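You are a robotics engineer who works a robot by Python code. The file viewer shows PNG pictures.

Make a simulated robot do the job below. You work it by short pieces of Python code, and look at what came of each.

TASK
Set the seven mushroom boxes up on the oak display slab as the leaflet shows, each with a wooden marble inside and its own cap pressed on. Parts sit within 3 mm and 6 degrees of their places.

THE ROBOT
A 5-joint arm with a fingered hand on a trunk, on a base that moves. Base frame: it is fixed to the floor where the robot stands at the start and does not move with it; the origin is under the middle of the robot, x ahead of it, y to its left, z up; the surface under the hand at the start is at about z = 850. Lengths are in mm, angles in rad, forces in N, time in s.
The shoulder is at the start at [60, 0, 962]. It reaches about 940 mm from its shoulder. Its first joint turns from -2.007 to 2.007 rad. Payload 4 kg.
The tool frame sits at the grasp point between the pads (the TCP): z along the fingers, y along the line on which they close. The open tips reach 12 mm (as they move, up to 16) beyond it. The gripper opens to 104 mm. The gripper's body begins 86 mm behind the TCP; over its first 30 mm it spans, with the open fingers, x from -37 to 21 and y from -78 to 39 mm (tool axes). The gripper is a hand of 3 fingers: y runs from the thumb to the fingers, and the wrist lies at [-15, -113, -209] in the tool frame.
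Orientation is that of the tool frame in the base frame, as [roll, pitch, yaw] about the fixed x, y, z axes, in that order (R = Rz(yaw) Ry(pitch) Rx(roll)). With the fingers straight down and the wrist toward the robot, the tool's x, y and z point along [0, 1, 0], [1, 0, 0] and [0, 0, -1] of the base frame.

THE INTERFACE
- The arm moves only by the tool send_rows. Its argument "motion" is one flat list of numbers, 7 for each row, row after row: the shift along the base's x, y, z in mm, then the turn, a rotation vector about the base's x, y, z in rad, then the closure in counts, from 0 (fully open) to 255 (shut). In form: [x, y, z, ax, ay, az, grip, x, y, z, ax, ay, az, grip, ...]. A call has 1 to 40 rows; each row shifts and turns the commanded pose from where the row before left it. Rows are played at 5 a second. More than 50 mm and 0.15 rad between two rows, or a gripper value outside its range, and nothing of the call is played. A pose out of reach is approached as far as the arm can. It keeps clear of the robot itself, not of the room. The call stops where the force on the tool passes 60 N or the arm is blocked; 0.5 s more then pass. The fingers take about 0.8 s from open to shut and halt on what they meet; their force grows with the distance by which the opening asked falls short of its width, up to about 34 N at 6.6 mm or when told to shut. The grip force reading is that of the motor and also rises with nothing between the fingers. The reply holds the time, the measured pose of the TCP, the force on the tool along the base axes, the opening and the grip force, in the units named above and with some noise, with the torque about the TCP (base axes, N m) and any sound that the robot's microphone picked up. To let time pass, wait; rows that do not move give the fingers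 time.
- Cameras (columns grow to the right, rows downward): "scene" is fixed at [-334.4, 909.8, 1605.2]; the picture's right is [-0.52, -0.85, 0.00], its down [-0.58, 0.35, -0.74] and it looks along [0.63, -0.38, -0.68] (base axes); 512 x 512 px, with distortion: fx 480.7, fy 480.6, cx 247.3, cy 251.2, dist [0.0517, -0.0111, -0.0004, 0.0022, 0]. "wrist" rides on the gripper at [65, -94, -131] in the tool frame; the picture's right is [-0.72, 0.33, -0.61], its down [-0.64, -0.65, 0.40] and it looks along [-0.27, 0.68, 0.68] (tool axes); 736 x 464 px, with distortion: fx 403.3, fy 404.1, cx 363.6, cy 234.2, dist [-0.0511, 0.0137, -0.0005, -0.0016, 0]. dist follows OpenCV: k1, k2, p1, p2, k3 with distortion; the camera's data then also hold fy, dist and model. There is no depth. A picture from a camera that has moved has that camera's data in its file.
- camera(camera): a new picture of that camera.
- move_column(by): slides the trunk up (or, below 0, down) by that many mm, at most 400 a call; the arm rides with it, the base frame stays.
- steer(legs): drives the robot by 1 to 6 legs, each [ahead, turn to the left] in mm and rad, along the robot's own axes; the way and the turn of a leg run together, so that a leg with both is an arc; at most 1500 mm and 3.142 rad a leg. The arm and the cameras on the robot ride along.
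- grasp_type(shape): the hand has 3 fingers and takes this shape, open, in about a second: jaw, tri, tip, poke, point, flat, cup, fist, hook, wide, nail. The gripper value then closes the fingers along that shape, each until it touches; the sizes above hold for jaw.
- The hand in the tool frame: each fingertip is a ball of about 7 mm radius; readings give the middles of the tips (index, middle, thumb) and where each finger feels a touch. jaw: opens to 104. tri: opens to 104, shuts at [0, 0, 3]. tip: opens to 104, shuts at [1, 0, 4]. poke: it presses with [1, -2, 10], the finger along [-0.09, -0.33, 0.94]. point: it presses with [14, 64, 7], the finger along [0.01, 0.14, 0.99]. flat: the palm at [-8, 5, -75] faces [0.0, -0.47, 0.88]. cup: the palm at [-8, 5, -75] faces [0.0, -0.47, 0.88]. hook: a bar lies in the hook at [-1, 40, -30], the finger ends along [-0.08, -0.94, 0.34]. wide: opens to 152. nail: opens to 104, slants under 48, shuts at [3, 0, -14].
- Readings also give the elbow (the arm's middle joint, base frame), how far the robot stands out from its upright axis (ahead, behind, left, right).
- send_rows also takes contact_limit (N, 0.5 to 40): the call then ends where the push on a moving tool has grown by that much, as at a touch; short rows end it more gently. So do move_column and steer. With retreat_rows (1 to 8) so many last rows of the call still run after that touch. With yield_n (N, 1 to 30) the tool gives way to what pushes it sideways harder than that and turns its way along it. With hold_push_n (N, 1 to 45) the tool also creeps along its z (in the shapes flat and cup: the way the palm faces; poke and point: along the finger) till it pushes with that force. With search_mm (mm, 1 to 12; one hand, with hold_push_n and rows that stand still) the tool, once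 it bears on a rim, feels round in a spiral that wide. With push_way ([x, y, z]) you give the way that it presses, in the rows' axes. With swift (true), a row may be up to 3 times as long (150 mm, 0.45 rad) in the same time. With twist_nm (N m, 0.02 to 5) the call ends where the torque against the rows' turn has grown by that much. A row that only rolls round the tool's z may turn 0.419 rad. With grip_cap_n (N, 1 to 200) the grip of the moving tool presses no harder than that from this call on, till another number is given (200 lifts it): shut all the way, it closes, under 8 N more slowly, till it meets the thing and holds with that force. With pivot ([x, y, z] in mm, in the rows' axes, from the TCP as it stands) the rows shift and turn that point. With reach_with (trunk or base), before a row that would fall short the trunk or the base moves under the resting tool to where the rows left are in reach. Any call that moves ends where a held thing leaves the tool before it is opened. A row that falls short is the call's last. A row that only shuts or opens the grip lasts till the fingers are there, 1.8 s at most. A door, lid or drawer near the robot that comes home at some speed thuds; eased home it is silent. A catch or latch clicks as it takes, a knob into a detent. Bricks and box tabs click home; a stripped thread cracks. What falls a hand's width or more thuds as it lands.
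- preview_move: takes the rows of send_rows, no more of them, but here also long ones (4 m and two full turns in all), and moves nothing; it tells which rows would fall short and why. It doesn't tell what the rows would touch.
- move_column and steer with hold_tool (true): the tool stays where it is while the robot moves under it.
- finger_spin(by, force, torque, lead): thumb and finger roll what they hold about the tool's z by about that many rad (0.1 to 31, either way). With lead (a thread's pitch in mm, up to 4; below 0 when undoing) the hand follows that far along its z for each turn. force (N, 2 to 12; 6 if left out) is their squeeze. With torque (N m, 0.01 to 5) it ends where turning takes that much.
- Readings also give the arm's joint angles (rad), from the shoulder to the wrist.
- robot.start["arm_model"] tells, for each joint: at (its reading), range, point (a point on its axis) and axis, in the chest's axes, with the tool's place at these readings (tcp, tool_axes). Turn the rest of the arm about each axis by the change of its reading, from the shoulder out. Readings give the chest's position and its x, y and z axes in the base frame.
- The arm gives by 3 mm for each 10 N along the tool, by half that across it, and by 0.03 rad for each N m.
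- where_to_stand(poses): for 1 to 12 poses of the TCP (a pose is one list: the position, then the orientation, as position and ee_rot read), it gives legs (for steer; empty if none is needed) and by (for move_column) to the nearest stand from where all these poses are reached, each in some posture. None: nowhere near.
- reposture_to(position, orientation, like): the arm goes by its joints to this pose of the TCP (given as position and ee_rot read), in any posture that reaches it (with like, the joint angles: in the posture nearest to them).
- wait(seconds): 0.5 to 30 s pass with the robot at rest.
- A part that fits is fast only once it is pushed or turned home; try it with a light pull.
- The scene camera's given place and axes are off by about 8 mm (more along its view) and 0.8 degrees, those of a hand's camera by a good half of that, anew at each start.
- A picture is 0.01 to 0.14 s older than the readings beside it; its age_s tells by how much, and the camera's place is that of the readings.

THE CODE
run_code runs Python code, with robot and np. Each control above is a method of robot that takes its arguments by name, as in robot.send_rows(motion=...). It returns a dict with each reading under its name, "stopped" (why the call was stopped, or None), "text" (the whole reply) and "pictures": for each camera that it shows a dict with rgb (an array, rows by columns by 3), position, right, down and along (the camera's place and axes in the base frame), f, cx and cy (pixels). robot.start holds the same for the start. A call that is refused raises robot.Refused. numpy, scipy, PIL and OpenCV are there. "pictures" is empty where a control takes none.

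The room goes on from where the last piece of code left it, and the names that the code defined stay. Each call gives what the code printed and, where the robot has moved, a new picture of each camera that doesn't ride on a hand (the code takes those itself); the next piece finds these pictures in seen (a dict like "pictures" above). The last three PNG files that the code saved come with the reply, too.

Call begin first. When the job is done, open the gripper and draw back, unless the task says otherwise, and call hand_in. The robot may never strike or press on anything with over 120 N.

Request:
begin()

```text
The code runs in /workdir/runs/start0.
t: 0.0
position: [557.4, 374.6, 1019.5]
ee_rot: [-3.141, -0.007, 2.178]
wrist_force: [-0.6, -0.4, -0.4]
wrist_torque: [0.02, 0.0, 0.0]
opening: 103.6
grip_force: 0.0
shape: jaw
fingertips: [[7.1, 57.9, 3.0], [-10.9, 58.3, 4.7], [-0.3, -59.1, 1.8]]
joint angles: [-0.62, 0.361, 0.0, 1.419, 0.0, 0.714, 0.016]
elbow: [186.7, 90.7, 1265.4]
trunk travel left (down, up): [-475.0, 515.0]
robot x, y, heading: [0.3, -0.4, 0.001]
stands out: [632.0, 286.0, 424.0, 326.0]
chest position: [0.7, -0.5, 961.7]
chest axes: [[1.0, 0.0, 0.0], [0.0, 1.0, -0.0002], [0.0, 0.0002, 1.0]]
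at 0 s; pictures: scene
```

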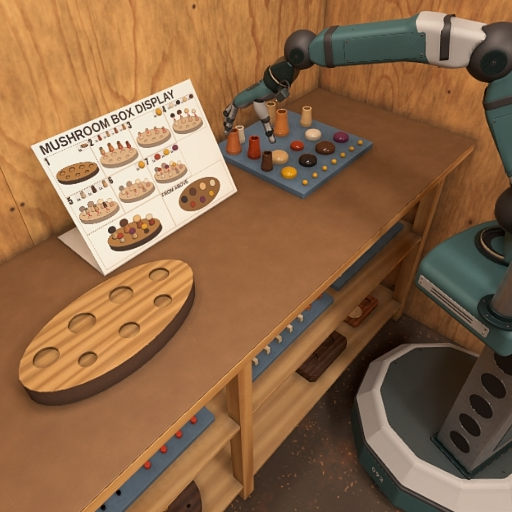

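```python
import json
from PIL import Image
s=robot.start
for k,v in s.items():
    if k not in('pictures',): print(k, v)
for k,v in s['pictures'].items():
    print(k,{a:b for a,b in v.items() if a!='rgb'})
r=robot.camera(camera='wrist')
print(r.keys())
p=r['pictures']['wrist']
print({a:b for a,b in p.items() if a!='rgb'})
Image.fromarray(p['rgb']).save('w.png')
Image.fromarray(s['pictures']['scene']['rgb']).resize((1536,1536),Image.LANCZOS).save('s.png')
```

```text
stopped None
text t: 0.0
position: [557.4, 374.6, 1019.5]
ee_rot: [-3.141, -0.007, 2.178]
wrist_force: [-0.6, -0.4, -0.4]
wrist_torque: [0.02, 0.0, 0.0]
opening: 103.6
grip_force: 0.0
shape: jaw
fingertips: [[7.1, 57.9, 3.0], [-10.9, 58.3, 4.7], [-0.3, -59.1, 1.8]]
joint angles: [-0.62, 0.361, 0.0, 1.419, 0.0, 0.714, 0.016]
elbow: [186.7, 90.7, 1265.4]
trunk travel left (down, up): [-475.0, 515.0]
robot x, y, heading: [0.3, -0.4, 0.001]
stands out: [632.0, 286.0, 424.0, 326.0]
chest position: [0.7, -0.5, 961.7]
chest axes: [[1.0, 0.0, 0.0], [0.0, 1.0, -0.0002], [0.0, 0.0002, 1.0]]
t 0.0
position [557.4, 374.6, 1019.5]
ee_rot [-3.141, -0.007, 2.178]
wrist_force [-0.6, -0.4, -0.4]
wrist_torque [0.02, 0.0, 0.0]
opening 103.6
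grip_force 0.0
shape jaw
fingertips [[7.1, 57.9, 3.0], [-10.9, 58.3, 4.7], [-0.3, -59.1, 1.8]]
joint angles [-0.62, 0.361, 0.0, 1.419, 0.0, 0.714, 0.016]
elbow [186.7, 90.7, 1265.4]
trunk travel left (down, up) [-475.0, 515.0]
robot x, y, heading [0.3, -0.4, 0.001]
stands out [632.0, 286.0, 424.0, 326.0]
chest position [0.7, -0.5, 961.7]
chest axes [[1.0, 0.0, 0.0], [0.0, 1.0, -0.0002], [0.0, 0.0002, 1.0]]
arm_model {'at': [-0.61977, 0.36181, 0.0, 1.41965, 0.0, 0.71436, 0.01606], 'range': [[-1.95477, 1.95477], [-0.31416, 2.70526], [0.0, 0.0], [0.03491, 2.56563], [0.0, 0.0], [-2.00713, 2.00713], [-3.00197, 3.00197]], 'point': [[60.0, -0.1, -99.9], [60.0, -0.2, 0.1], [89.3, 20.8, 95.3], [186.2, 89.9, 304.2], [282.9, 158.9, 317.1], [474.8, 295.9, 266.7], [509.1, 320.3, 210.8]], 'axis': [[0.0, 0.0002, -1.0], [-0.5809, 0.814, 0.0001], [0.0, 0.0, 0.0], [-0.5809, 0.814, 0.0001], [0.0, 0.0, 0.0], [-0.5809, 0.814, 0.0001], [0.4899, 0.3497, -0.7986]], 'slides': [False, False, False, False, False, False, False], 'tcp': [558.3, 374.7, 57.6], 'tool_axes': [[-0.5704, 0.8213, 0.0098], [0.8214, 0.5704, 0.0001], [-0.0055, 0.0081, -1.0]]}
scene {'position': array([-334.4,  909.8, 1605.2]), 'right': array([-0.5194, -0.8546,  0.    ]), 'down': array([-0.5787,  0.3517, -0.7358]), 'along': array([ 0.6288, -0.3821, -0.6772]), 'f': 480.7, 'cx': 247.3, 'cy': 251.2, 'fy': 480.6, 'dist': array([ 0.0517, -0.0111, -0.0004,  0.0022,  0.    ]), 'model': 'radial', 'age_s': 0.03}
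wrist {'position': array([ 445.9,  374.2, 1151.3]), 'right': array([ 0.6813, -0.4092,  0.6071]), 'down': array([-0.1728, -0.8957, -0.4097]), 'along': array([ 0.7114,  0.1742, -0.6809]), 'f': 403.3, 'cx': 363.6, 'cy': 234.2, 'fy': 404.1, 'dist': array([-0.0511,  0.0137, -0.0005, -0.0016,  0.    ]), 'model': 'radial', 'age_s': 0.03}
dict_keys(['stopped', 'text', 'taken', 'pictures'])
{'position': array([ 445.9,  374.2, 1151.3]), 'right': array([ 0.6813, -0.4092,  0.6071]), 'down': array([-0.1728, -0.8957, -0.4097]), 'along': array([ 0.7114,  0.1742, -0.6809]), 'f': 403.3, 'cx': 363.6, 'cy': 234.2, 'fy': 404.1, 'dist': array([-0.0511,  0.0137, -0.0005, -0.0016,  0.    ]), 'model': 'radial', 'age_s': 0.03}
at 0 s; pictures: w.png, s.png
```

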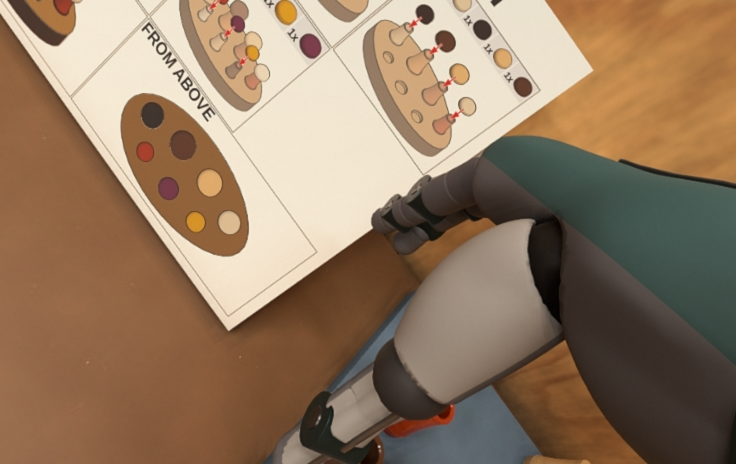

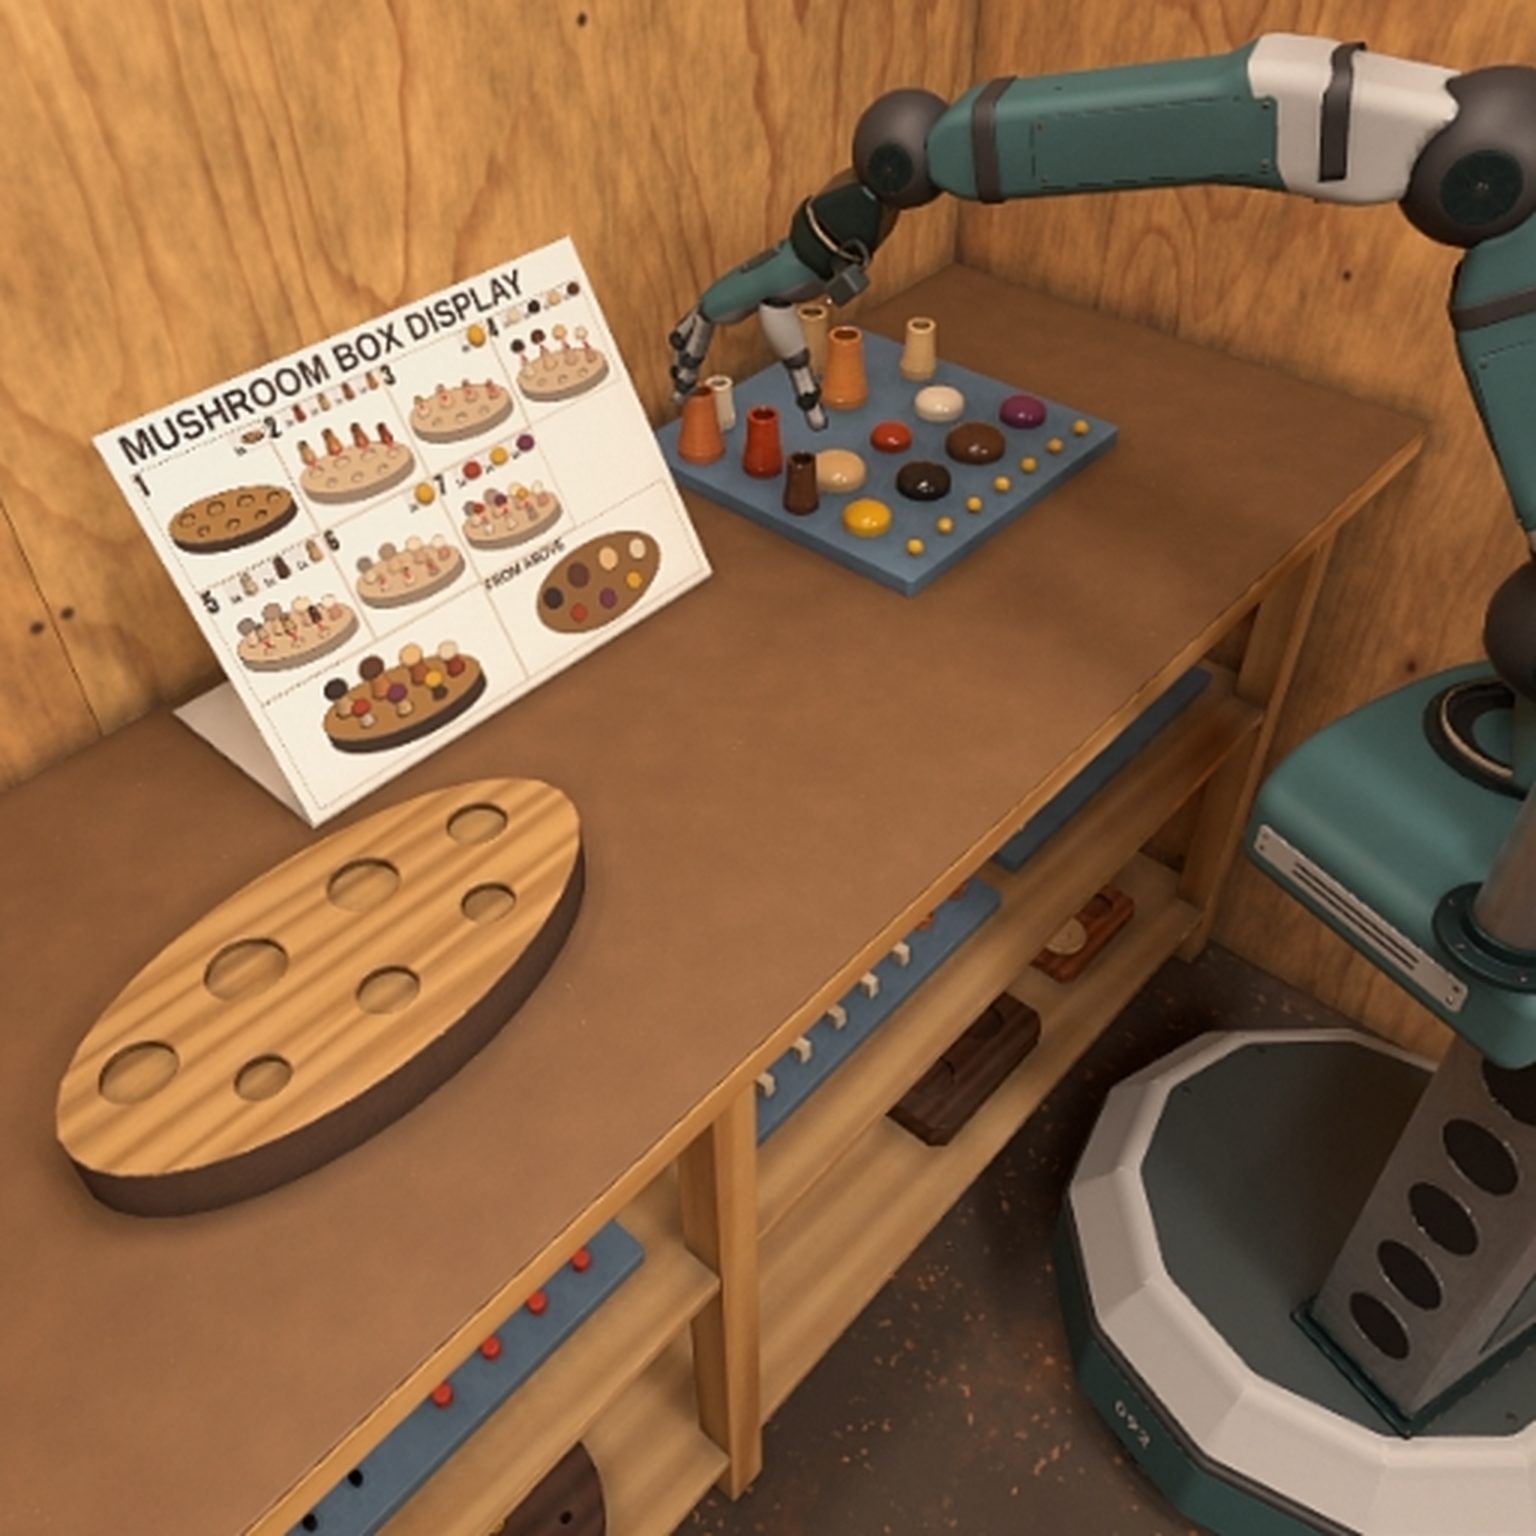

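```python
import cv2, time
from scipy.spatial.transform import Rotation as Rot
np.set_printoptions(precision=2, suppress=True, linewidth=160)
def Kmat(p): return np.array([[p['f'],0,p['cx']],[0,p.get('fy',p['f']),p['cy']],[0,0,1.]])
def camR(p):
    M=np.stack([p['right'],p['down'],p['along']],1)
    u,_,vt=np.linalg.svd(M); return u@vt
def ray(p,uv):
    uv=np.array(uv,float).reshape(-1,1,2)
    n=cv2.undistortPointsIter(uv,Kmat(p),np.array(p['dist'],float),None,None,(cv2.TERM_CRITERIA_COUNT|cv2.TERM_CRITERIA_EPS,50,1e-9)).reshape(-1,2)
    d=np.c_[n,np.ones(len(n))]@camR(p).T
    return d/np.linalg.norm(d,axis=1,keepdims=True)
def bp(p,uv,z):
    d=ray(p,uv); o=np.array(p['position'])
    t=(z-o[2])/d[:,2]
    return o+d*t[:,None]
def proj(p,X):
    X=np.array(X,float).reshape(-1,3)
    c=(X-p['position'])@camR(p)
    uv,_=cv2.projectPoints(c.reshape(-1,1,3),np.zeros(3),np.zeros(3),Kmat(p),np.array(p['dist'],float))
    return uv.reshape(-1,2)
S0=robot.start['pictures']['scene']
def s3(u,v): return ((u+.5)/3-.5,(v+.5)/3-.5)
for n,uv,z in [('table corner far R',(1425,430),850),('table back corner',(958,265),850),('table front mid',(745,1075),850),('table front L',(240,1535),850),('back edge',(0,790),850),
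  ('leaf FL',(315,828),850),('leaf FR',(712,575),850),('leaf BL',(175,712),850),
  ('tray near',(912,582),865),('tray right',(1118,428),865),('tray left',(660,430),865),
  ('h1',(138,1072),885),('h2',(245,968),885),('h3',(363,883),885),('h4',(476,823),885),('h5',(262,1076),885),('h6',(387,989),885),('h7',(488,902),885),
  ('m1',(915,547),870),('m7',(1081,427),870)]:
    print(n,bp(S0,s3(*uv),z)[0])
```

```text
table corner far R [ 422.7  -350.21  850.  ]
table back corner [ 979.79 -192.96  850.  ]
table front mid [114.75 635.44 850.  ]
table front L [ 18.32 979.65 850.  ]
back edge [621.34 977.81 850.  ]
leaf FL [461.55 792.12 850.  ]
leaf FR [583.71 384.2  850.  ]
leaf BL [643.8  843.41 850.  ]
tray near [465.93 251.51 865.  ]
tray right [569.49 -76.17 865.  ]
tray left [805.62 314.18 865.  ]
h1 [283.36 953.09 885.  ]
h2 [327.6  876.24 885.  ]
h3 [358.01 787.39 885.  ]
h4 [370.98 700.05 885.  ]
h5 [242.32 892.05 885.  ]
h6 [264.98 806.06 885.  ]
h7 [298.77 722.86 885.  ]
m1 [501.91 222.46 870.  ]
m7 [584.09 -40.06 870.  ]
at 0 s; pictures: none, as the robot has not moved
```

```python
from scipy.optimize import least_squares
AM=robot.start['arm_model']
JI=[0,1,3,5,6]
Q0=np.array(AM['at'])[JI]; PT=np.array(AM['point'])[JI]; AX=np.array(AM['axis'])[JI]; AX/=np.linalg.norm(AX,axis=1,keepdims=True)
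RNG=np.array(AM['range'])[JI]
def orth(M):
    u,_,vt=np.linalg.svd(M); return u@vt
RT0=orth(np.array(AM['tool_axes']).T); PT0=np.array(AM['tcp'])
print(RT0, Rot.from_euler('xyz',robot.start['ee_rot']).as_matrix())
def fk_chest(q,pts=False):
    R=np.eye(3); t=np.zeros(3); P=[]
    for i in range(5):
        P.append(R@PT[i]+t)
        Ri=Rot.from_rotvec(AX[i]*(q[i]-Q0[i])).as_matrix()
        ti=PT[i]-Ri@PT[i]
        t=R@ti+t; R=R@Ri
    if pts: return R@PT0+t, R@RT0, np.array(P)
    return R@PT0+t, R@RT0
ST={'last':robot.start}
def upd(r):
    if 'position' in r: ST['last']=r
    return r
def L(): return ST['last']
def chest(r=None):
    r=r or L()
    return np.array(r['chest position']), orth(np.array(r['chest axes']).T)
def fk(q,ch=None,pts=False):
    c,Rc=ch or chest()
    o=fk_chest(q,pts)
    if pts: return c+Rc@o[0],Rc@o[1],o[2]@Rc.T+c
    return c+Rc@o[0],Rc@o[1]
def curq(): return np.array(L()['joint angles'])[JI]
def curP(): return np.array(L()['position'])
def curR(): return Rot.from_euler('xyz',L()['ee_rot']).as_matrix()
p,R,P=fk(curq(),pts=True); print(p,R,P)
print('upper',np.linalg.norm(P[2]-P[1]),'fore',np.linalg.norm(P[3]-P[2]))
print('roll axis in tool',RT0.T@AX[4],'pt',RT0.T@(PT[4]-PT0),'wrist',RT0.T@(PT[3]-PT0), 'pitch axis',RT0.T@AX[3])
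W0=robot.start['pictures']['wrist']
CAMP=curR().T@(W0['position']-curP()); CAMR=curR().T@camR(W0)
print(CAMP,CAMR)
```

```text
[[-0.57  0.82 -0.01]
 [ 0.82  0.57  0.01]
 [ 0.01  0.   -1.  ]] [[-0.57  0.82 -0.  ]
 [ 0.82  0.57  0.01]
 [ 0.01 -0.   -1.  ]]
[ 559.07  374.43 1020.08] [[-0.57  0.82 -0.  ]
 [ 0.82  0.57  0.01]
 [ 0.01  0.   -1.  ]] [[  60.7    -0.62  861.8 ]
 [  60.7    -0.7   961.8 ]
 [ 186.68   89.35 1266.01]
 [ 475.28  295.44 1228.98]
 [ 509.65  319.89 1173.16]]
upper 341.3521056035834 fore 356.556040476108
roll axis in tool [-0.   0.6  0.8] pt [ -15.12  -71.43 -153.36] wrist [ -15.05 -113.51 -209.27] pitch axis [ 1.   -0.01  0.01]
[  64.21  -91.88 -131.3 ] [[-0.72 -0.64 -0.27]
 [ 0.33 -0.65  0.68]
 [-0.61  0.41  0.68]]
at 0 s; pictures: none, as the robot has not moved
```

```python
FL=bp(S0,s3(315,828),850)[0]; FR=bp(S0,s3(712,575),850)[0]
e=(FR-FL)/np.linalg.norm(FR-FL); nrm=np.cross([0,0,1],e)
def f(x):
    up=x[0]*(np.cos(x[1])*nrm+np.sin(x[1])*np.array([0,0,1]))
    return (proj(S0,[FL+up,FR+up])-np.array([s3(93,440),s3(569,237)])).ravel()
o=least_squares(f,[300,1.0]); print(o.x,o.fun,np.linalg.norm(FR-FL),nrm)
up=o.x[0]*(np.cos(o.x[1])*nrm+np.sin(o.x[1])*np.array([0,0,1]))
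TL=FL+up;TR=FR+up; print(TL,TR)
LEAF=np.array([FL,FR,TR,TL])
def camof(p,R):
    C=R@CAMR
    return dict(position=p+R@CAMP,right=C[:,0],down=C[:,1],along=C[:,2],f=W0['f'],fy=W0['fy'],cx=W0['cx'],cy=W0['cy'],dist=W0['dist'])
print(proj(W0,LEAF))
```

```text
[302.66   1.04] [-0.1  -0.69  0.21  0.8 ] 425.814264204924 [ 0.96  0.29 -0.  ]
[ 609.41  836.4  1110.34] [ 731.58  428.49 1110.34]
[[ -96.72 -105.96]
 [ 241.33  353.34]
 [ 604.83  100.87]
 [ 175.84 -536.7 ]]
at 0 s; pictures: none, as the robot has not moved
```

```python
TH=0.295
A=np.array([np.cos(TH),np.sin(TH),0]);B=np.array([-np.sin(TH),np.cos(TH),0]);Z=np.array([0,0,1.])
def tb(X): X=np.array(X,float); return np.stack([X@A,X@B,X@Z],-1)
def ft(a,b,z): return a*A+b*B+z*Z
for n,uv,z in [('leg foot',(738,1497),0),('leg2 foot',(1190,960),0),('wall floor',(1300,1010),0),('edge',(745,1075),850),('edge',(1425,430),850),('edge',(240,1535),850),('backcorner',(958,265),850)]:
    print(n,tb(bp(S0,s3(*uv),z)[0]))
for z in (100,150,200,250):
    print(z,[bp(S0,s3(*uv),z)[0][:2].round() for uv in [(1072,1180),(1110,1085),(1210,1032),(1340,1030),(1090,1310),(1190,1430),(1370,1505)]])
for z in (600,700,800):
    print(z,[bp(S0,s3(*uv),z)[0][:2].round() for uv in [(1255,815),(1480,1060),(1400,690)]])
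im=Image.fromarray(S0['rgb']).resize((1536,1536),Image.LANCZOS)
im.crop((640,280,1140,620)).resize((1500,1020),Image.LANCZOS).save('s.png')
```

```text
leg foot [347.17 526.58   0.  ]
leg2 foot [ 350.01 -433.58    0.  ]
wall floor [ 196.67 -454.88    0.  ]
edge [294.54 574.63 850.  ]
edge [ 302.62 -457.98  850.  ]
edge [302.36 932.01 850.  ]
backcorner [ 881.37 -469.49  850.  ]
100 [array([242., 113.]), array([318., -13.]), array([ 313., -175.]), array([ 232., -317.]), array([113., 201.]), array([-33., 199.]), array([-172.,  100.])]
150 [array([223., 140.]), array([296.,  18.]), array([ 291., -139.]), array([ 213., -276.]), array([ 98., 224.]), array([-43., 223.]), array([-177.,  127.])]
200 [array([204., 166.]), array([274.,  48.]), array([ 270., -103.]), array([ 194., -235.]), array([ 83., 248.]), array([-53., 246.]), array([-183.,  154.])]
250 [array([185., 193.]), array([253.,  79.]), array([248., -67.]), array([ 176., -194.]), array([ 69., 271.]), array([-63., 270.]), array([-188.,  181.])]
600 [array([265., -39.]), array([-35.,  17.]), array([ 322., -310.])]
700 [array([205.,  55.]), array([-65., 106.]), array([ 256., -188.])]
800 [array([145., 149.]), array([-95., 194.]), array([191., -67.])]
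at 0 s; pictures: s.png
```

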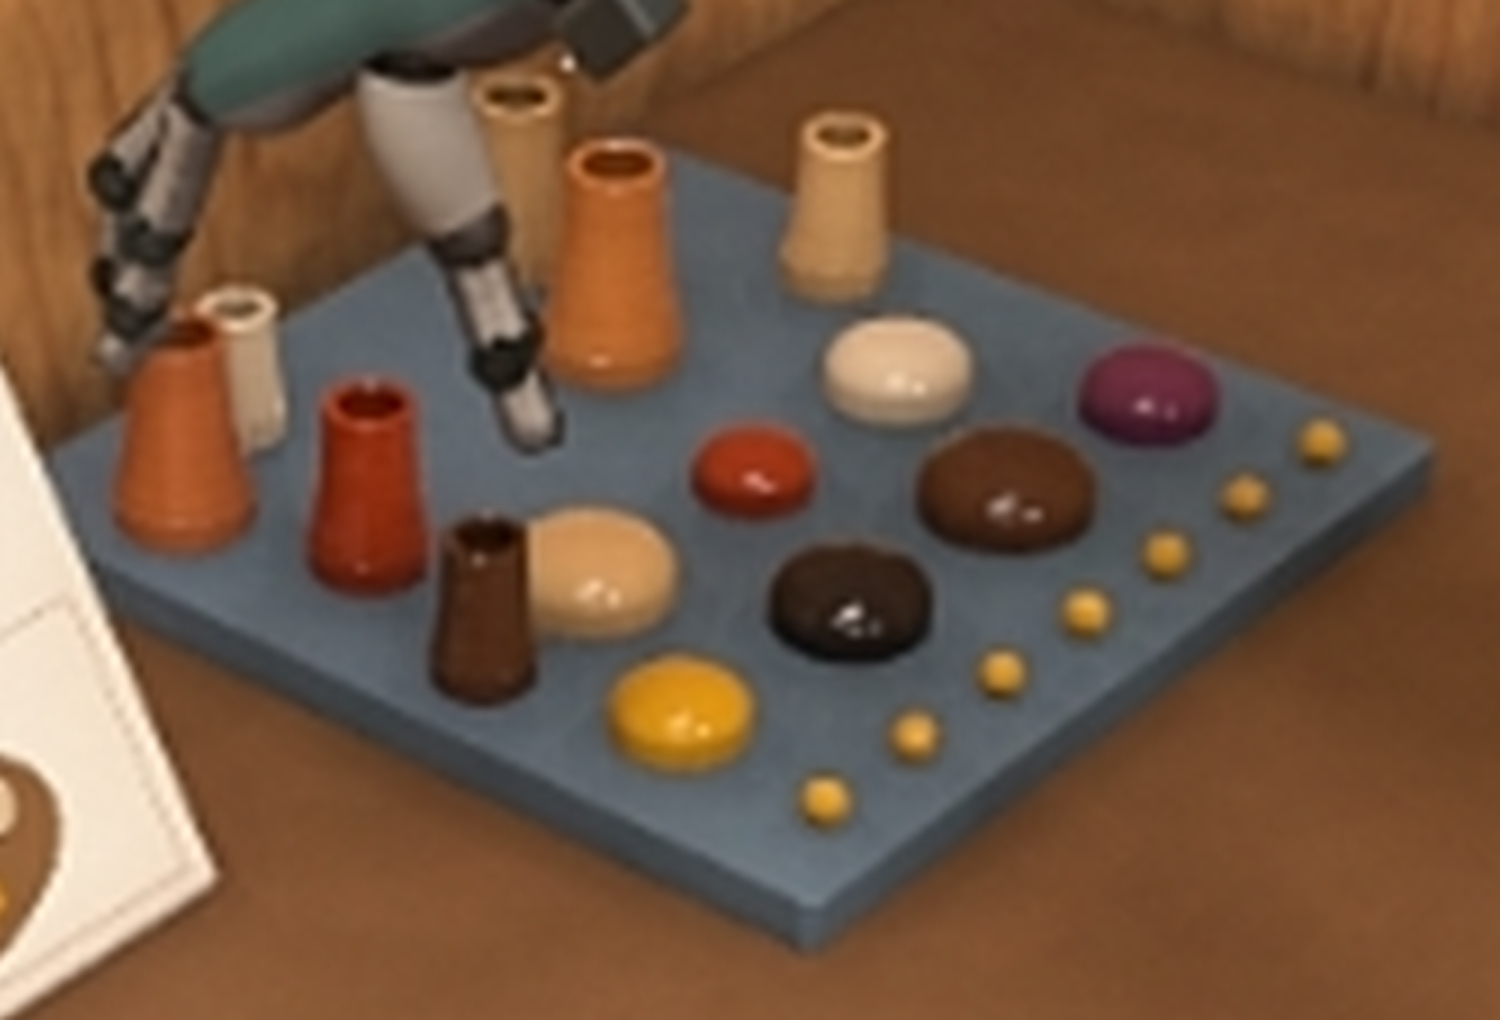

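```python
def rows_from_poses(poses,grips,p0=None,R0=None):
    p0=curP() if p0 is None else p0; R0=curR() if R0 is None else R0
    out=[]
    for (p,R),g in zip(poses,grips):
        out+=list(p-p0)+list(Rot.from_matrix(R@R0.T).as_rotvec())+[float(g)]
        p0,R0=p,R
    return [float(x) for x in out]
G={'g':0}
def jpath(q1,q0=None,step=40,astep=0.12):
    q0=curq() if q0 is None else q0
    for n in range(1,200):
        ps=[fk(q0+(q1-q0)*i/n) for i in range(n+1)]
        if all(np.linalg.norm(a[0]-b[0])<step and Rot.from_matrix(a[1]@b[1].T).magnitude()<astep for a,b in zip(ps,ps[1:])): return ps
def brief(r):
    print('t',r.get('t'),'P',r.get('position'),'rot',r.get('ee_rot'),'F',r.get('wrist_force'),'open',r.get('opening'),'gf',r.get('grip_force'),'stop',r.get('stopped'))
def goq(q1,**kw):
    ps=jpath(np.array(q1))
    m=rows_from_poses(ps[1:],[G['g']]*(len(ps)-1),*ps[0])
    for i in range(0,len(m),280):
        r=upd(robot.send_rows(motion=m[i:i+280],**kw))
        if r['stopped']: print('STOP',r['stopped']); break
    return r
HANDPTS=np.array([[6,66,10],[-11,66,10],[0,-66,10],[24,74,-40],[-28,74,-40],[0,-70,-60],[65,-94,-131],[85,-110,-140],[0,40,-90],[0,0,10]])
LN=np.cross(FR-FL,TL-FL);LN/=np.linalg.norm(LN)
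print(LN)
def viewq(target,dist,pix=(230,150),q0=None,ch=None,dirn=None,wdir=50):
    def f(q):
        p,R=fk(q,ch); c=camof(p,R)
        d=target-c['position']
        res=list((proj(c,target)[0]-pix)*0.3)+[np.linalg.norm(d)-dist]
        if dirn is not None: res+=list(wdir*(d/np.linalg.norm(d)-dirn))
        res+=list((q-(curq() if q0 is None else q0))*3)
        return res
    o=least_squares(f,curq() if q0 is None else q0,bounds=(RNG[:,0]+.05,RNG[:,1]-.05))
    return o.x
def LP(u,v): return FL+(FR-FL)*u+(TL-FL)*v
for u,v,d in [(.5,.5,420),(.75,.7,260),(.3,.7,260),(.3,.3,260)]:
    q=viewq(LP(u,v),d,pix=(260,170),dirn=-LN,wdir=100)
    p,R,P=fk(q,pts=True); c=camof(p,R)
    H=p+HANDPTS@R.T
    print(q,p,'clear',((H-FL)@LN).min(),H[:,2].min(),proj(c,LEAF).round().tolist(), (LP(u,v)-c['position'])@LN/d)
```

```text
[-0.82 -0.25  0.51]
[-0.85  0.01  1.86  0.39  0.87] [ 406.88  446.35 1074.98] clear 181.79986976328632 1061.4658959985106 [[116.0, 257.0], [478.0, 346.0], [561.0, 41.0], [129.0, -24.0]] -0.9536272293351674
[-0.67  0.32  1.62  0.28  0.92] [ 559.98  444.27 1031.07] clear 36.59372379698139 1018.0517097365641 [[-118.0, 432.0], [439.0, 457.0], [475.0, 13.0], [-238.0, -6.0]] -0.9826661471077607
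[-0.9   0.64  1.1   0.52  1.03] [ 506.61  624.21 1033.97] clear 33.36417569756627 1014.8952506915389 [[165.0, 397.0], [722.0, 498.0], [936.0, 10.0], [127.0, -9.0]] -0.9532925568147665
[-0.94  0.57  1.5   0.21  1.  ] [450.87 603.38 931.9 ] clear 31.985523903428657 912.9387769574445 [[152.0, 251.0], [787.0, 380.0], [1399.0, -487.0], [136.0, -266.0]] -0.9448399072911697
at 0 s; pictures: none, as the robot has not moved
```

```python
PICS={}
def snap(name,save=True,scale=1):
    r=robot.camera(camera='wrist'); p=r['pictures']['wrist']; p=dict(p); p['P']=curP(); p['R']=curR(); p['q']=curq(); PICS[name]=p
    if save:
        im=Image.fromarray(p['rgb'])
        if scale!=1: im=im.resize((int(736*scale),int(464*scale)),Image.LANCZOS)
        im.save(name+'.png')
    return p
q=viewq(LP(.5,.5),380,pix=(290,190),dirn=-LN,wdir=100)
r=goq(q); brief(r); print(q,curq(),fk(q)[0])
r=upd(robot.wait(seconds=0.5))
snap('l0',scale=2);
```

```text
t 1.5 P [435.9, 479.1, 1059.8] rot [2.99, -0.502, 1.983] F [-0.3, -0.2, 0.1] open 103.6 gf 0.0 stop None
[-0.85  0.14  1.74  0.35  0.65] [-0.85  0.14  1.74  0.34  0.65] [ 436.8   480.74 1060.65]
at 2 s; pictures: scene, l0.png
```

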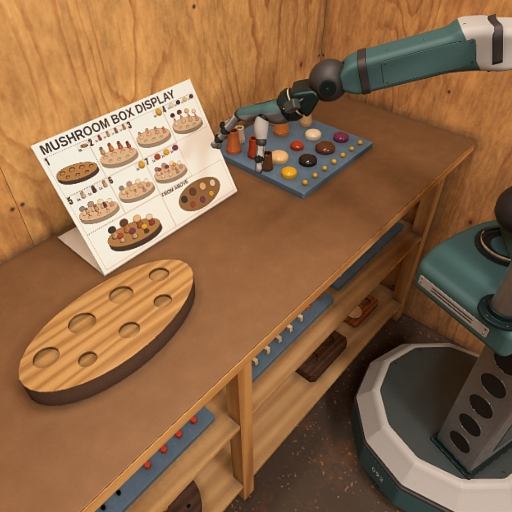

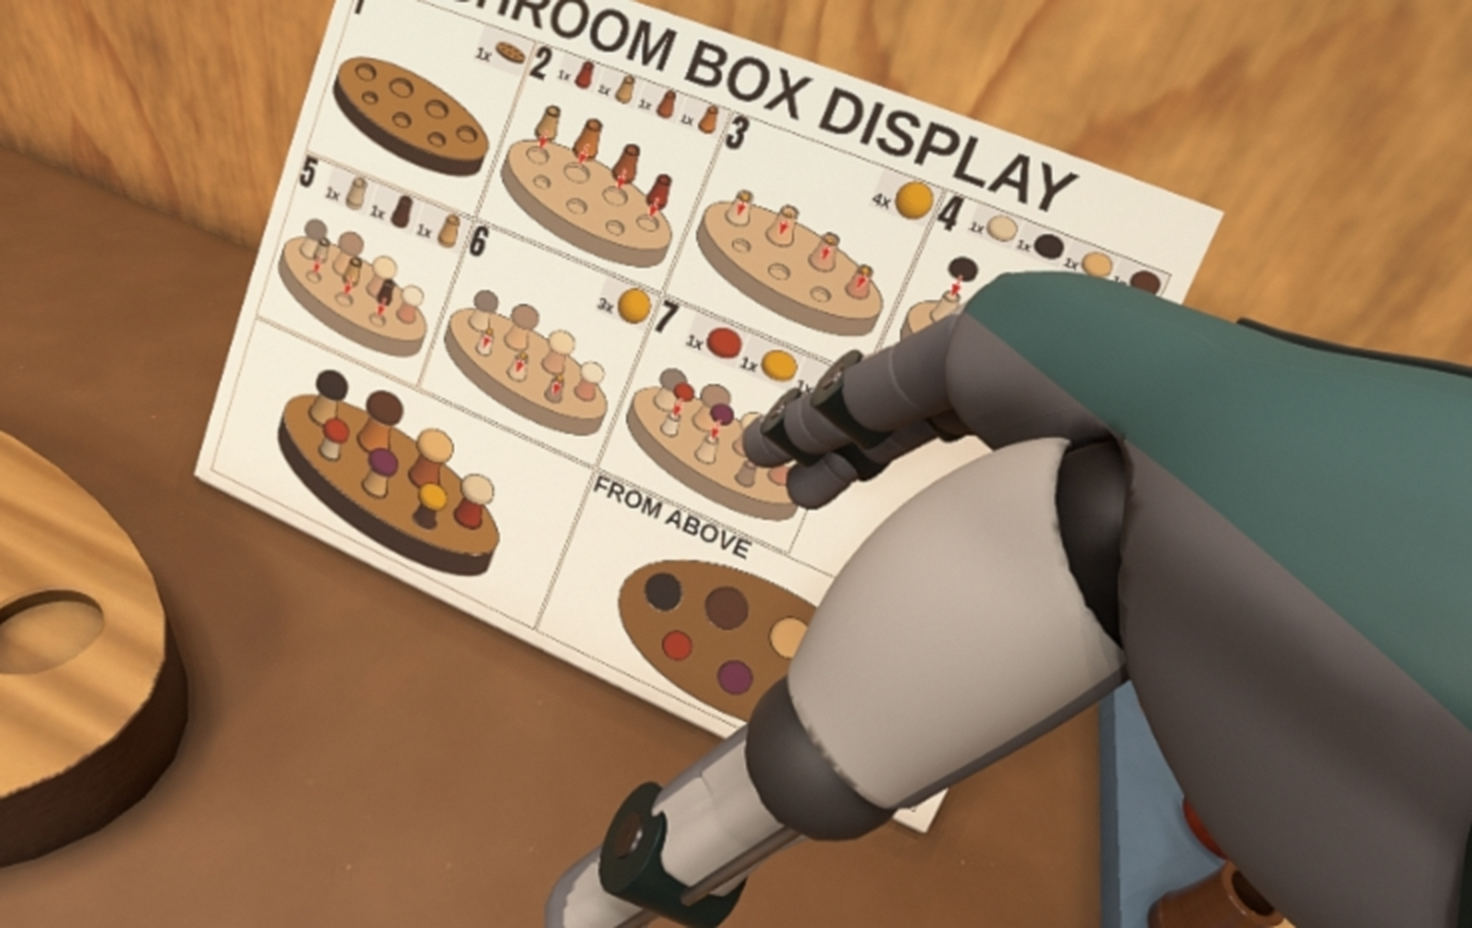

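```python
def rectify(p,u0,u1,v0,v1,sc=4):
    W=int((u1-u0)*425*sc);H=int((v1-v0)*302*sc)
    uu,vv=np.meshgrid(np.linspace(u0,u1,W),np.linspace(v1,v0,H))
    X=FL+(FR-FL)*uu[...,None]+(TL-FL)*vv[...,None]
    m=projfast(p,X.reshape(-1,3)).reshape(H,W,2).astype(np.float32)
    return cv2.remap(p['rgb'],m[...,0],m[...,1],cv2.INTER_LANCZOS4)
def projfast(p,X):
    c=(X-p['position'])@camR(p); x=c[:,0]/c[:,2];y=c[:,1]/c[:,2]
    k1,k2,p1,p2,k3=p['dist']; r2=x*x+y*y; f=1+k1*r2+k2*r2*r2+k3*r2**3
    xd=x*f+2*p1*x*y+p2*(r2+2*x*x); yd=y*f+p1*(r2+2*y*y)+2*p2*x*y
    o=np.c_[xd*p['f']+p['cx'],yd*p['fy']+p['cy']]; o[c[:,2]<=0]=-1e4
    return o
for nm,(u,v,d,box) in {'l1':(.35,.72,275,(0,.8,.45,1)),'l2':(.25,.35,275,(0,.75,0,.62)),'l3':(.8,.6,285,(.45,1,.25,1))}.items():
    q=viewq(LP(u,v),d,pix=(250,150),dirn=-LN,wdir=100)
    cl=min(((p+HANDPTS@R.T-FL)@LN).min() for p,R in jpath(q)); zz=min((p+HANDPTS@R.T)[:,2].min() for p,R in jpath(q))
    print(nm,q,cl,zz)
    if cl>35 and zz>915:
        r=goq(q); brief(r); upd(robot.wait(seconds=0.5)); p=snap(nm,save=False)
        Image.fromarray(rectify(p,*box)).save(nm+'.png')
```

```text
l1 [-0.91  0.53  1.28  0.48  1.35] 59.92720576508579 1009.4256495578568
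t 4.0 P [483.8, 607.7, 1040.5] rot [-2.743, -0.827, 1.244] F [-0.9, 0.3, 0.5] open 103.6 gf 0.1 stop None
l2 [-1.    0.55  1.49  0.28  1.35] 57.1872485592345 915.4928503718858
t 5.6 P [417.9, 624.2, 951.5] rot [-2.719, -0.791, 1.308] F [-0.2, 0.5, 0.0] open 103.6 gf 0.1 stop None
l3 [-0.69  0.19  1.87  0.19  1.23] 56.29733041762362 917.1535897313473
t 8.0 P [513.6, 422.1, 1011.4] rot [-2.893, -0.83, 1.203] F [-0.2, 0.6, 0.9] open 103.6 gf 0.0 stop None
at 9 s; pictures: scene, l1.png, l2.png, l3.png
```

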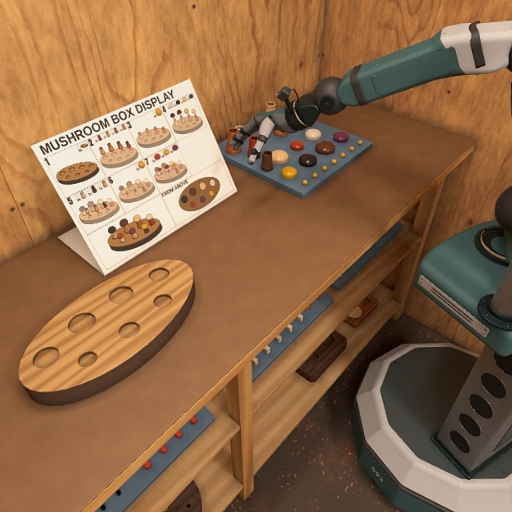

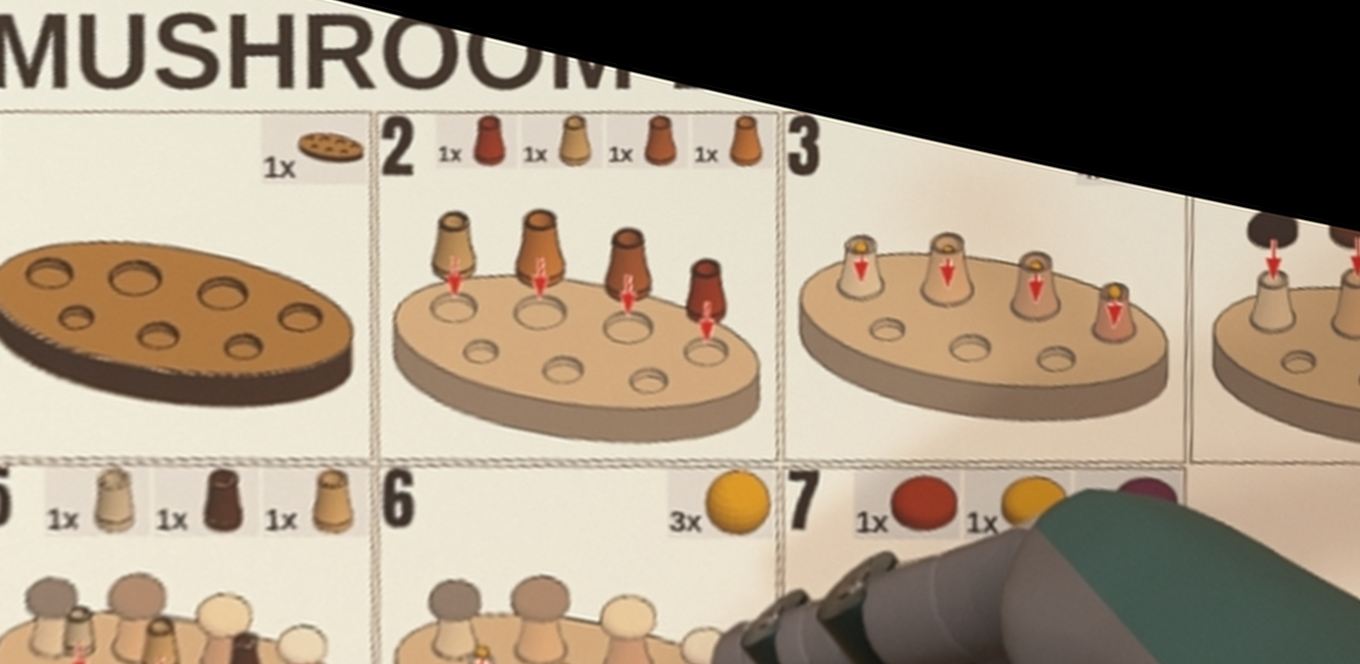

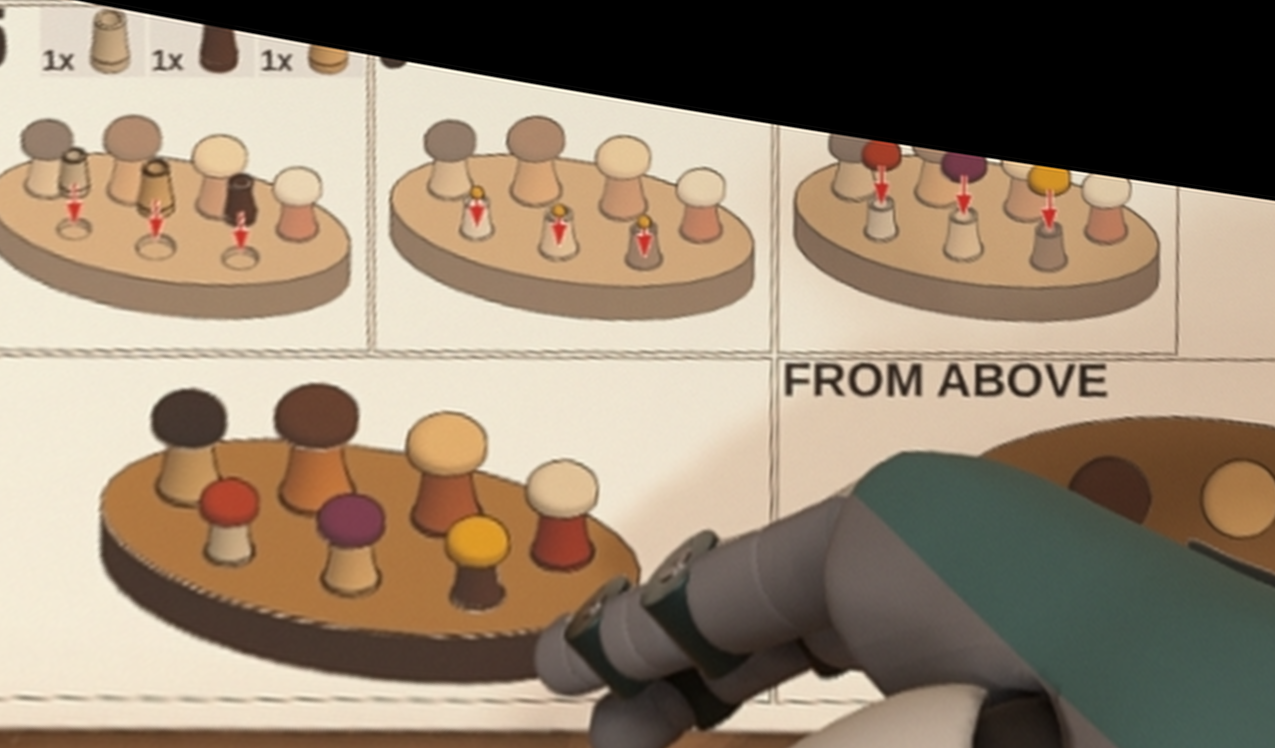

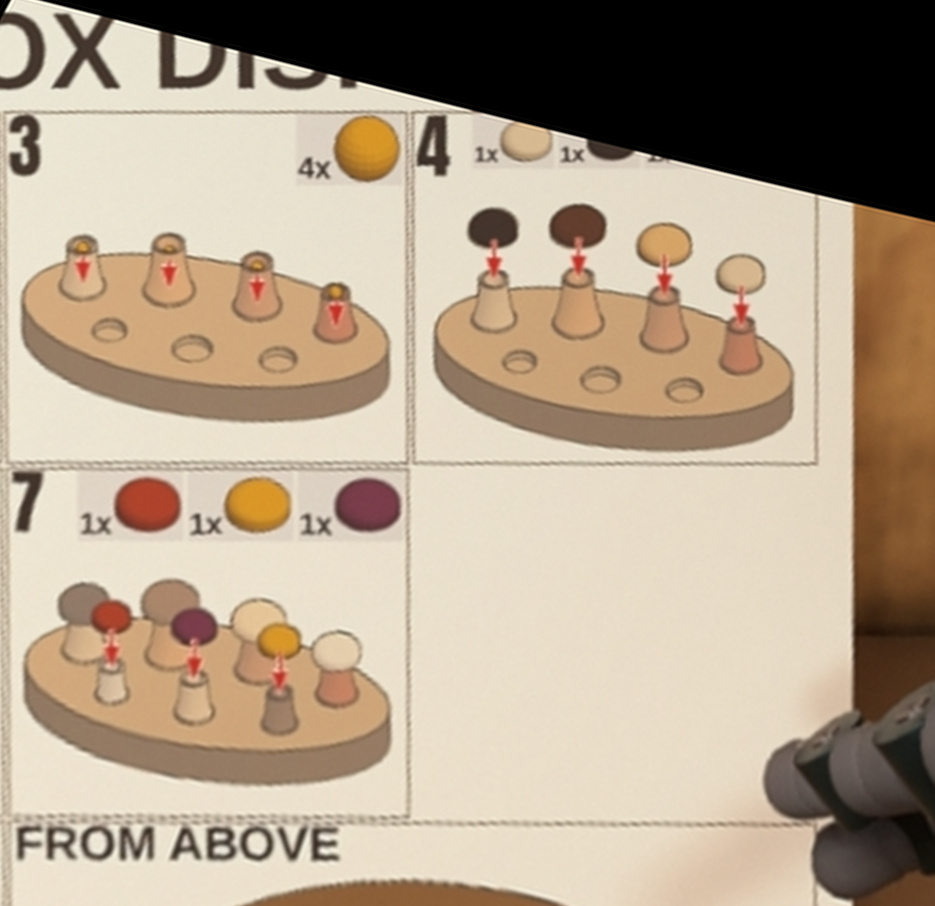

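```python
q=np.array([-0.62,0.1,1.45,0.85,0.0]); print(fk(q)[0])
ps=jpath(q); print(min(((p+HANDPTS@R.T-FL)@LN).min() for p,R in ps), min((p+HANDPTS@R.T)[:,2].min() for p,R in ps))
r=goq(q); brief(r)
D=[]
for i in range(10):
    r=upd(robot.wait(seconds=0.5))
    D.append(r['position']+r['ee_rot']+r['joint angles']+r['chest position']+r['robot x, y, heading']+list(fk(curq())[0]))
D=np.array(D); np.set_printoptions(precision=4)
print(D.mean(0)); print(D.std(0)); print(r['text'])
c=robot.camera(camera='wrist'); print(c['text'],c['taken'])
print([robot.camera(camera='wrist')['pictures']['wrist']['position'] for i in range(4)])
print([robot.camera(camera='wrist')['pictures']['wrist']['along'] for i in range(4)])
np.set_printoptions(precision=2)
```

```text
[ 505.9   335.79 1143.02]
68.30913447763983 984.2808763904575
t 11.0 P [506.9, 336.9, 1143.5] rot [3.048, -0.003, 2.188] F [-0.4, 0.0, -0.2] open 103.4 gf 0.1 stop None
[ 507.      337.     1143.31      3.048    -0.002     2.188    -0.62      0.103     0.        1.445     0.        0.857     0.003     0.7      -0.6
  961.7       0.3      -0.4       0.001   505.8067  335.7386 1142.9095]
[0.     0.     0.03   0.     0.     0.     0.     0.     0.     0.     0.     0.     0.     0.     0.     0.     0.     0.     0.     0.     0.0054 0.0101]
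t: 16.1
position: [507.0, 337.0, 1143.3]
ee_rot: [3.048, -0.002, 2.188]
wrist_force: [0.8, 0.7, 1.1]
mean force: [-0.1, 0.09, -0.19]
wrist_torque: [0.0, 0.0, 0.0]
opening: 103.4
grip_force: 0.1
shape: jaw
fingertips: [[7.1, 57.9, 3.0], [-10.9, 58.3, 4.7], [-0.3, -59.1, 1.8]]
joint angles: [-0.62, 0.103, 0.0, 1.445, 0.0, 0.857, 0.003]
elbow: [120.6, 44.1, 1296.1]
trunk travel left (down, up): [-475.0, 515.0]
robot x, y, heading: [0.3, -0.4, 0.001]
stands out: [576.0, 286.0, 386.0, 326.0]
chest position: [0.7, -0.6, 961.7]
chest axes: [[1.0, 0.0, 0.0], [0.0, 1.0, -0.0001], [0.0, 0.0001, 1.0]]
taken 
[array([ 382.7,  328.4, 1265.8]), array([ 382.7,  328.4, 1265.8]), array([ 382.7,  328.4, 1265.8]), array([ 382.7,  328.4, 1265.8])]
[array([ 0.7612,  0.212 , -0.6129]), array([ 0.7612,  0.212 , -0.6129]), array([ 0.7612,  0.212 , -0.6129]), array([ 0.7612,  0.212 , -0.6129])]
at 16 s; pictures: scene
```

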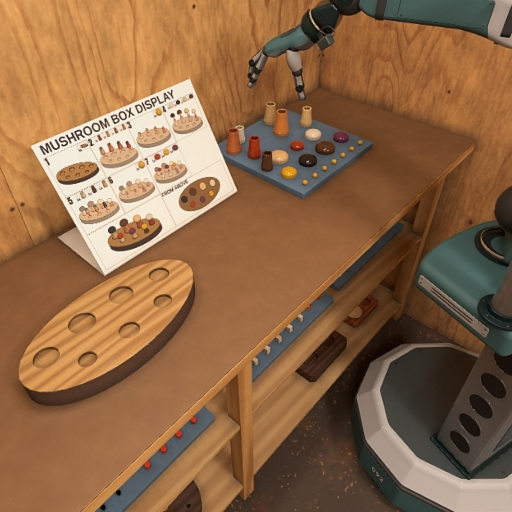

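```python
snap('x',save=False)
np.set_printoptions(precision=3)
for k,p in PICS.items():
    pf,Rf=fk(p['q'])
    print(k,'read',p['R'].T@(p['position']-p['P']),Rot.from_matrix(CAMR.T@p['R'].T@camR(p)).as_rotvec()*1000,'fk',Rf.T@(p['position']-pf),Rot.from_matrix(CAMR.T@Rf.T@camR(p)).as_rotvec()*1000)
np.set_printoptions(precision=2)
TC=ft(690,-70,880)
for d,dn,pix in [(420,A*.55-Z*.83,(250,170)),(420,A*.2-Z*.98,(250,170))]:
    q=viewq(TC,d,pix=pix,dirn=dn/np.linalg.norm(dn),wdir=200); p,R=fk(q); c=camof(p,R)
    print(q,tb(p),tb(c['position']),(p+HANDPTS@R.T)[:,2].min())
```

```text
l0 read [  64.776  -95.109 -131.235] [ 0.102  0.372 -2.4  ] fk [  65.307  -93.985 -131.255] [-0.935  1.759 -2.91 ]
l1 read [  64.312  -93.573 -131.336] [ 0.274  1.224 -0.81 ] fk [  66.167  -94.03  -131.174] [-0.207  1.026 -1.671]
l2 read [  63.925  -92.935 -130.124] [ 0.219 -1.044 -2.873] fk [  65.877  -93.667 -129.766] [-1.549 -0.82  -2.717]
l3 read [  64.896  -93.153 -130.548] [-0.169 -0.327 -0.993] fk [  66.039  -94.078 -131.166] [ 1.032  0.114 -2.209]
x read [  65.171  -94.442 -131.773] [-1.707  0.256 -2.015] fk [  65.585  -93.02  -131.743] [-0.209  2.297 -0.956]
[-0.13  0.12  1.43  1.02 -1.01] [ 579.23 -128.88 1122.77] [ 458.11  -68.88 1230.16] 1093.1771103339363
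[-0.06  0.67  0.52  1.83  0.09] [ 597.89 -130.78 1130.86] [ 605.28  -67.28 1291.23] 1088.908199281726
at 16 s; pictures: none, as the robot has not moved
```

```python
def pathclear(q):
    ps=jpath(q)
    H=np.concatenate([p+HANDPTS@R.T for p,R in ps]); t=tb(H)
    near=(t[:,1]>180)&(t[:,1]<640)&(t[:,2]<1130)
    lc=((H[near]-FL)@LN).min() if near.any() else 999
    return round(lc),round(t[:,2].min()),round(t[:,0].max()),round(t[:,1].min())
def look(name,target,d,dn,pix=(250,170),zmin=990,q0=None,save=True,scale=2):
    dn=np.array(dn,float)
    q=viewq(target,d,pix=pix,dirn=dn/np.linalg.norm(dn),wdir=200,q0=q0)
    pc=pathclear(q); print(name,q,pc)
    if pc[0]<35 or pc[1]<zmin or pc[2]>840 or pc[3]<-390: print('skip'); return
    r=goq(q); upd(robot.wait(seconds=0.5)); return snap(name,save=save,scale=scale)
look('t0',TC,420,A*.55-Z*.83,pix=(250,200))
look('t1',TC,400,A*.2-Z*.98,pix=(250,190));
```

```text
t0 [-0.23  0.11  1.44  1.01 -1.51] (999, 1088, 665, -144)
t1 [-0.35  0.43  1.    1.47 -2.9 ] (999, 1064, 714, -146)
at 24 s; pictures: scene, t0.png, t1.png
```

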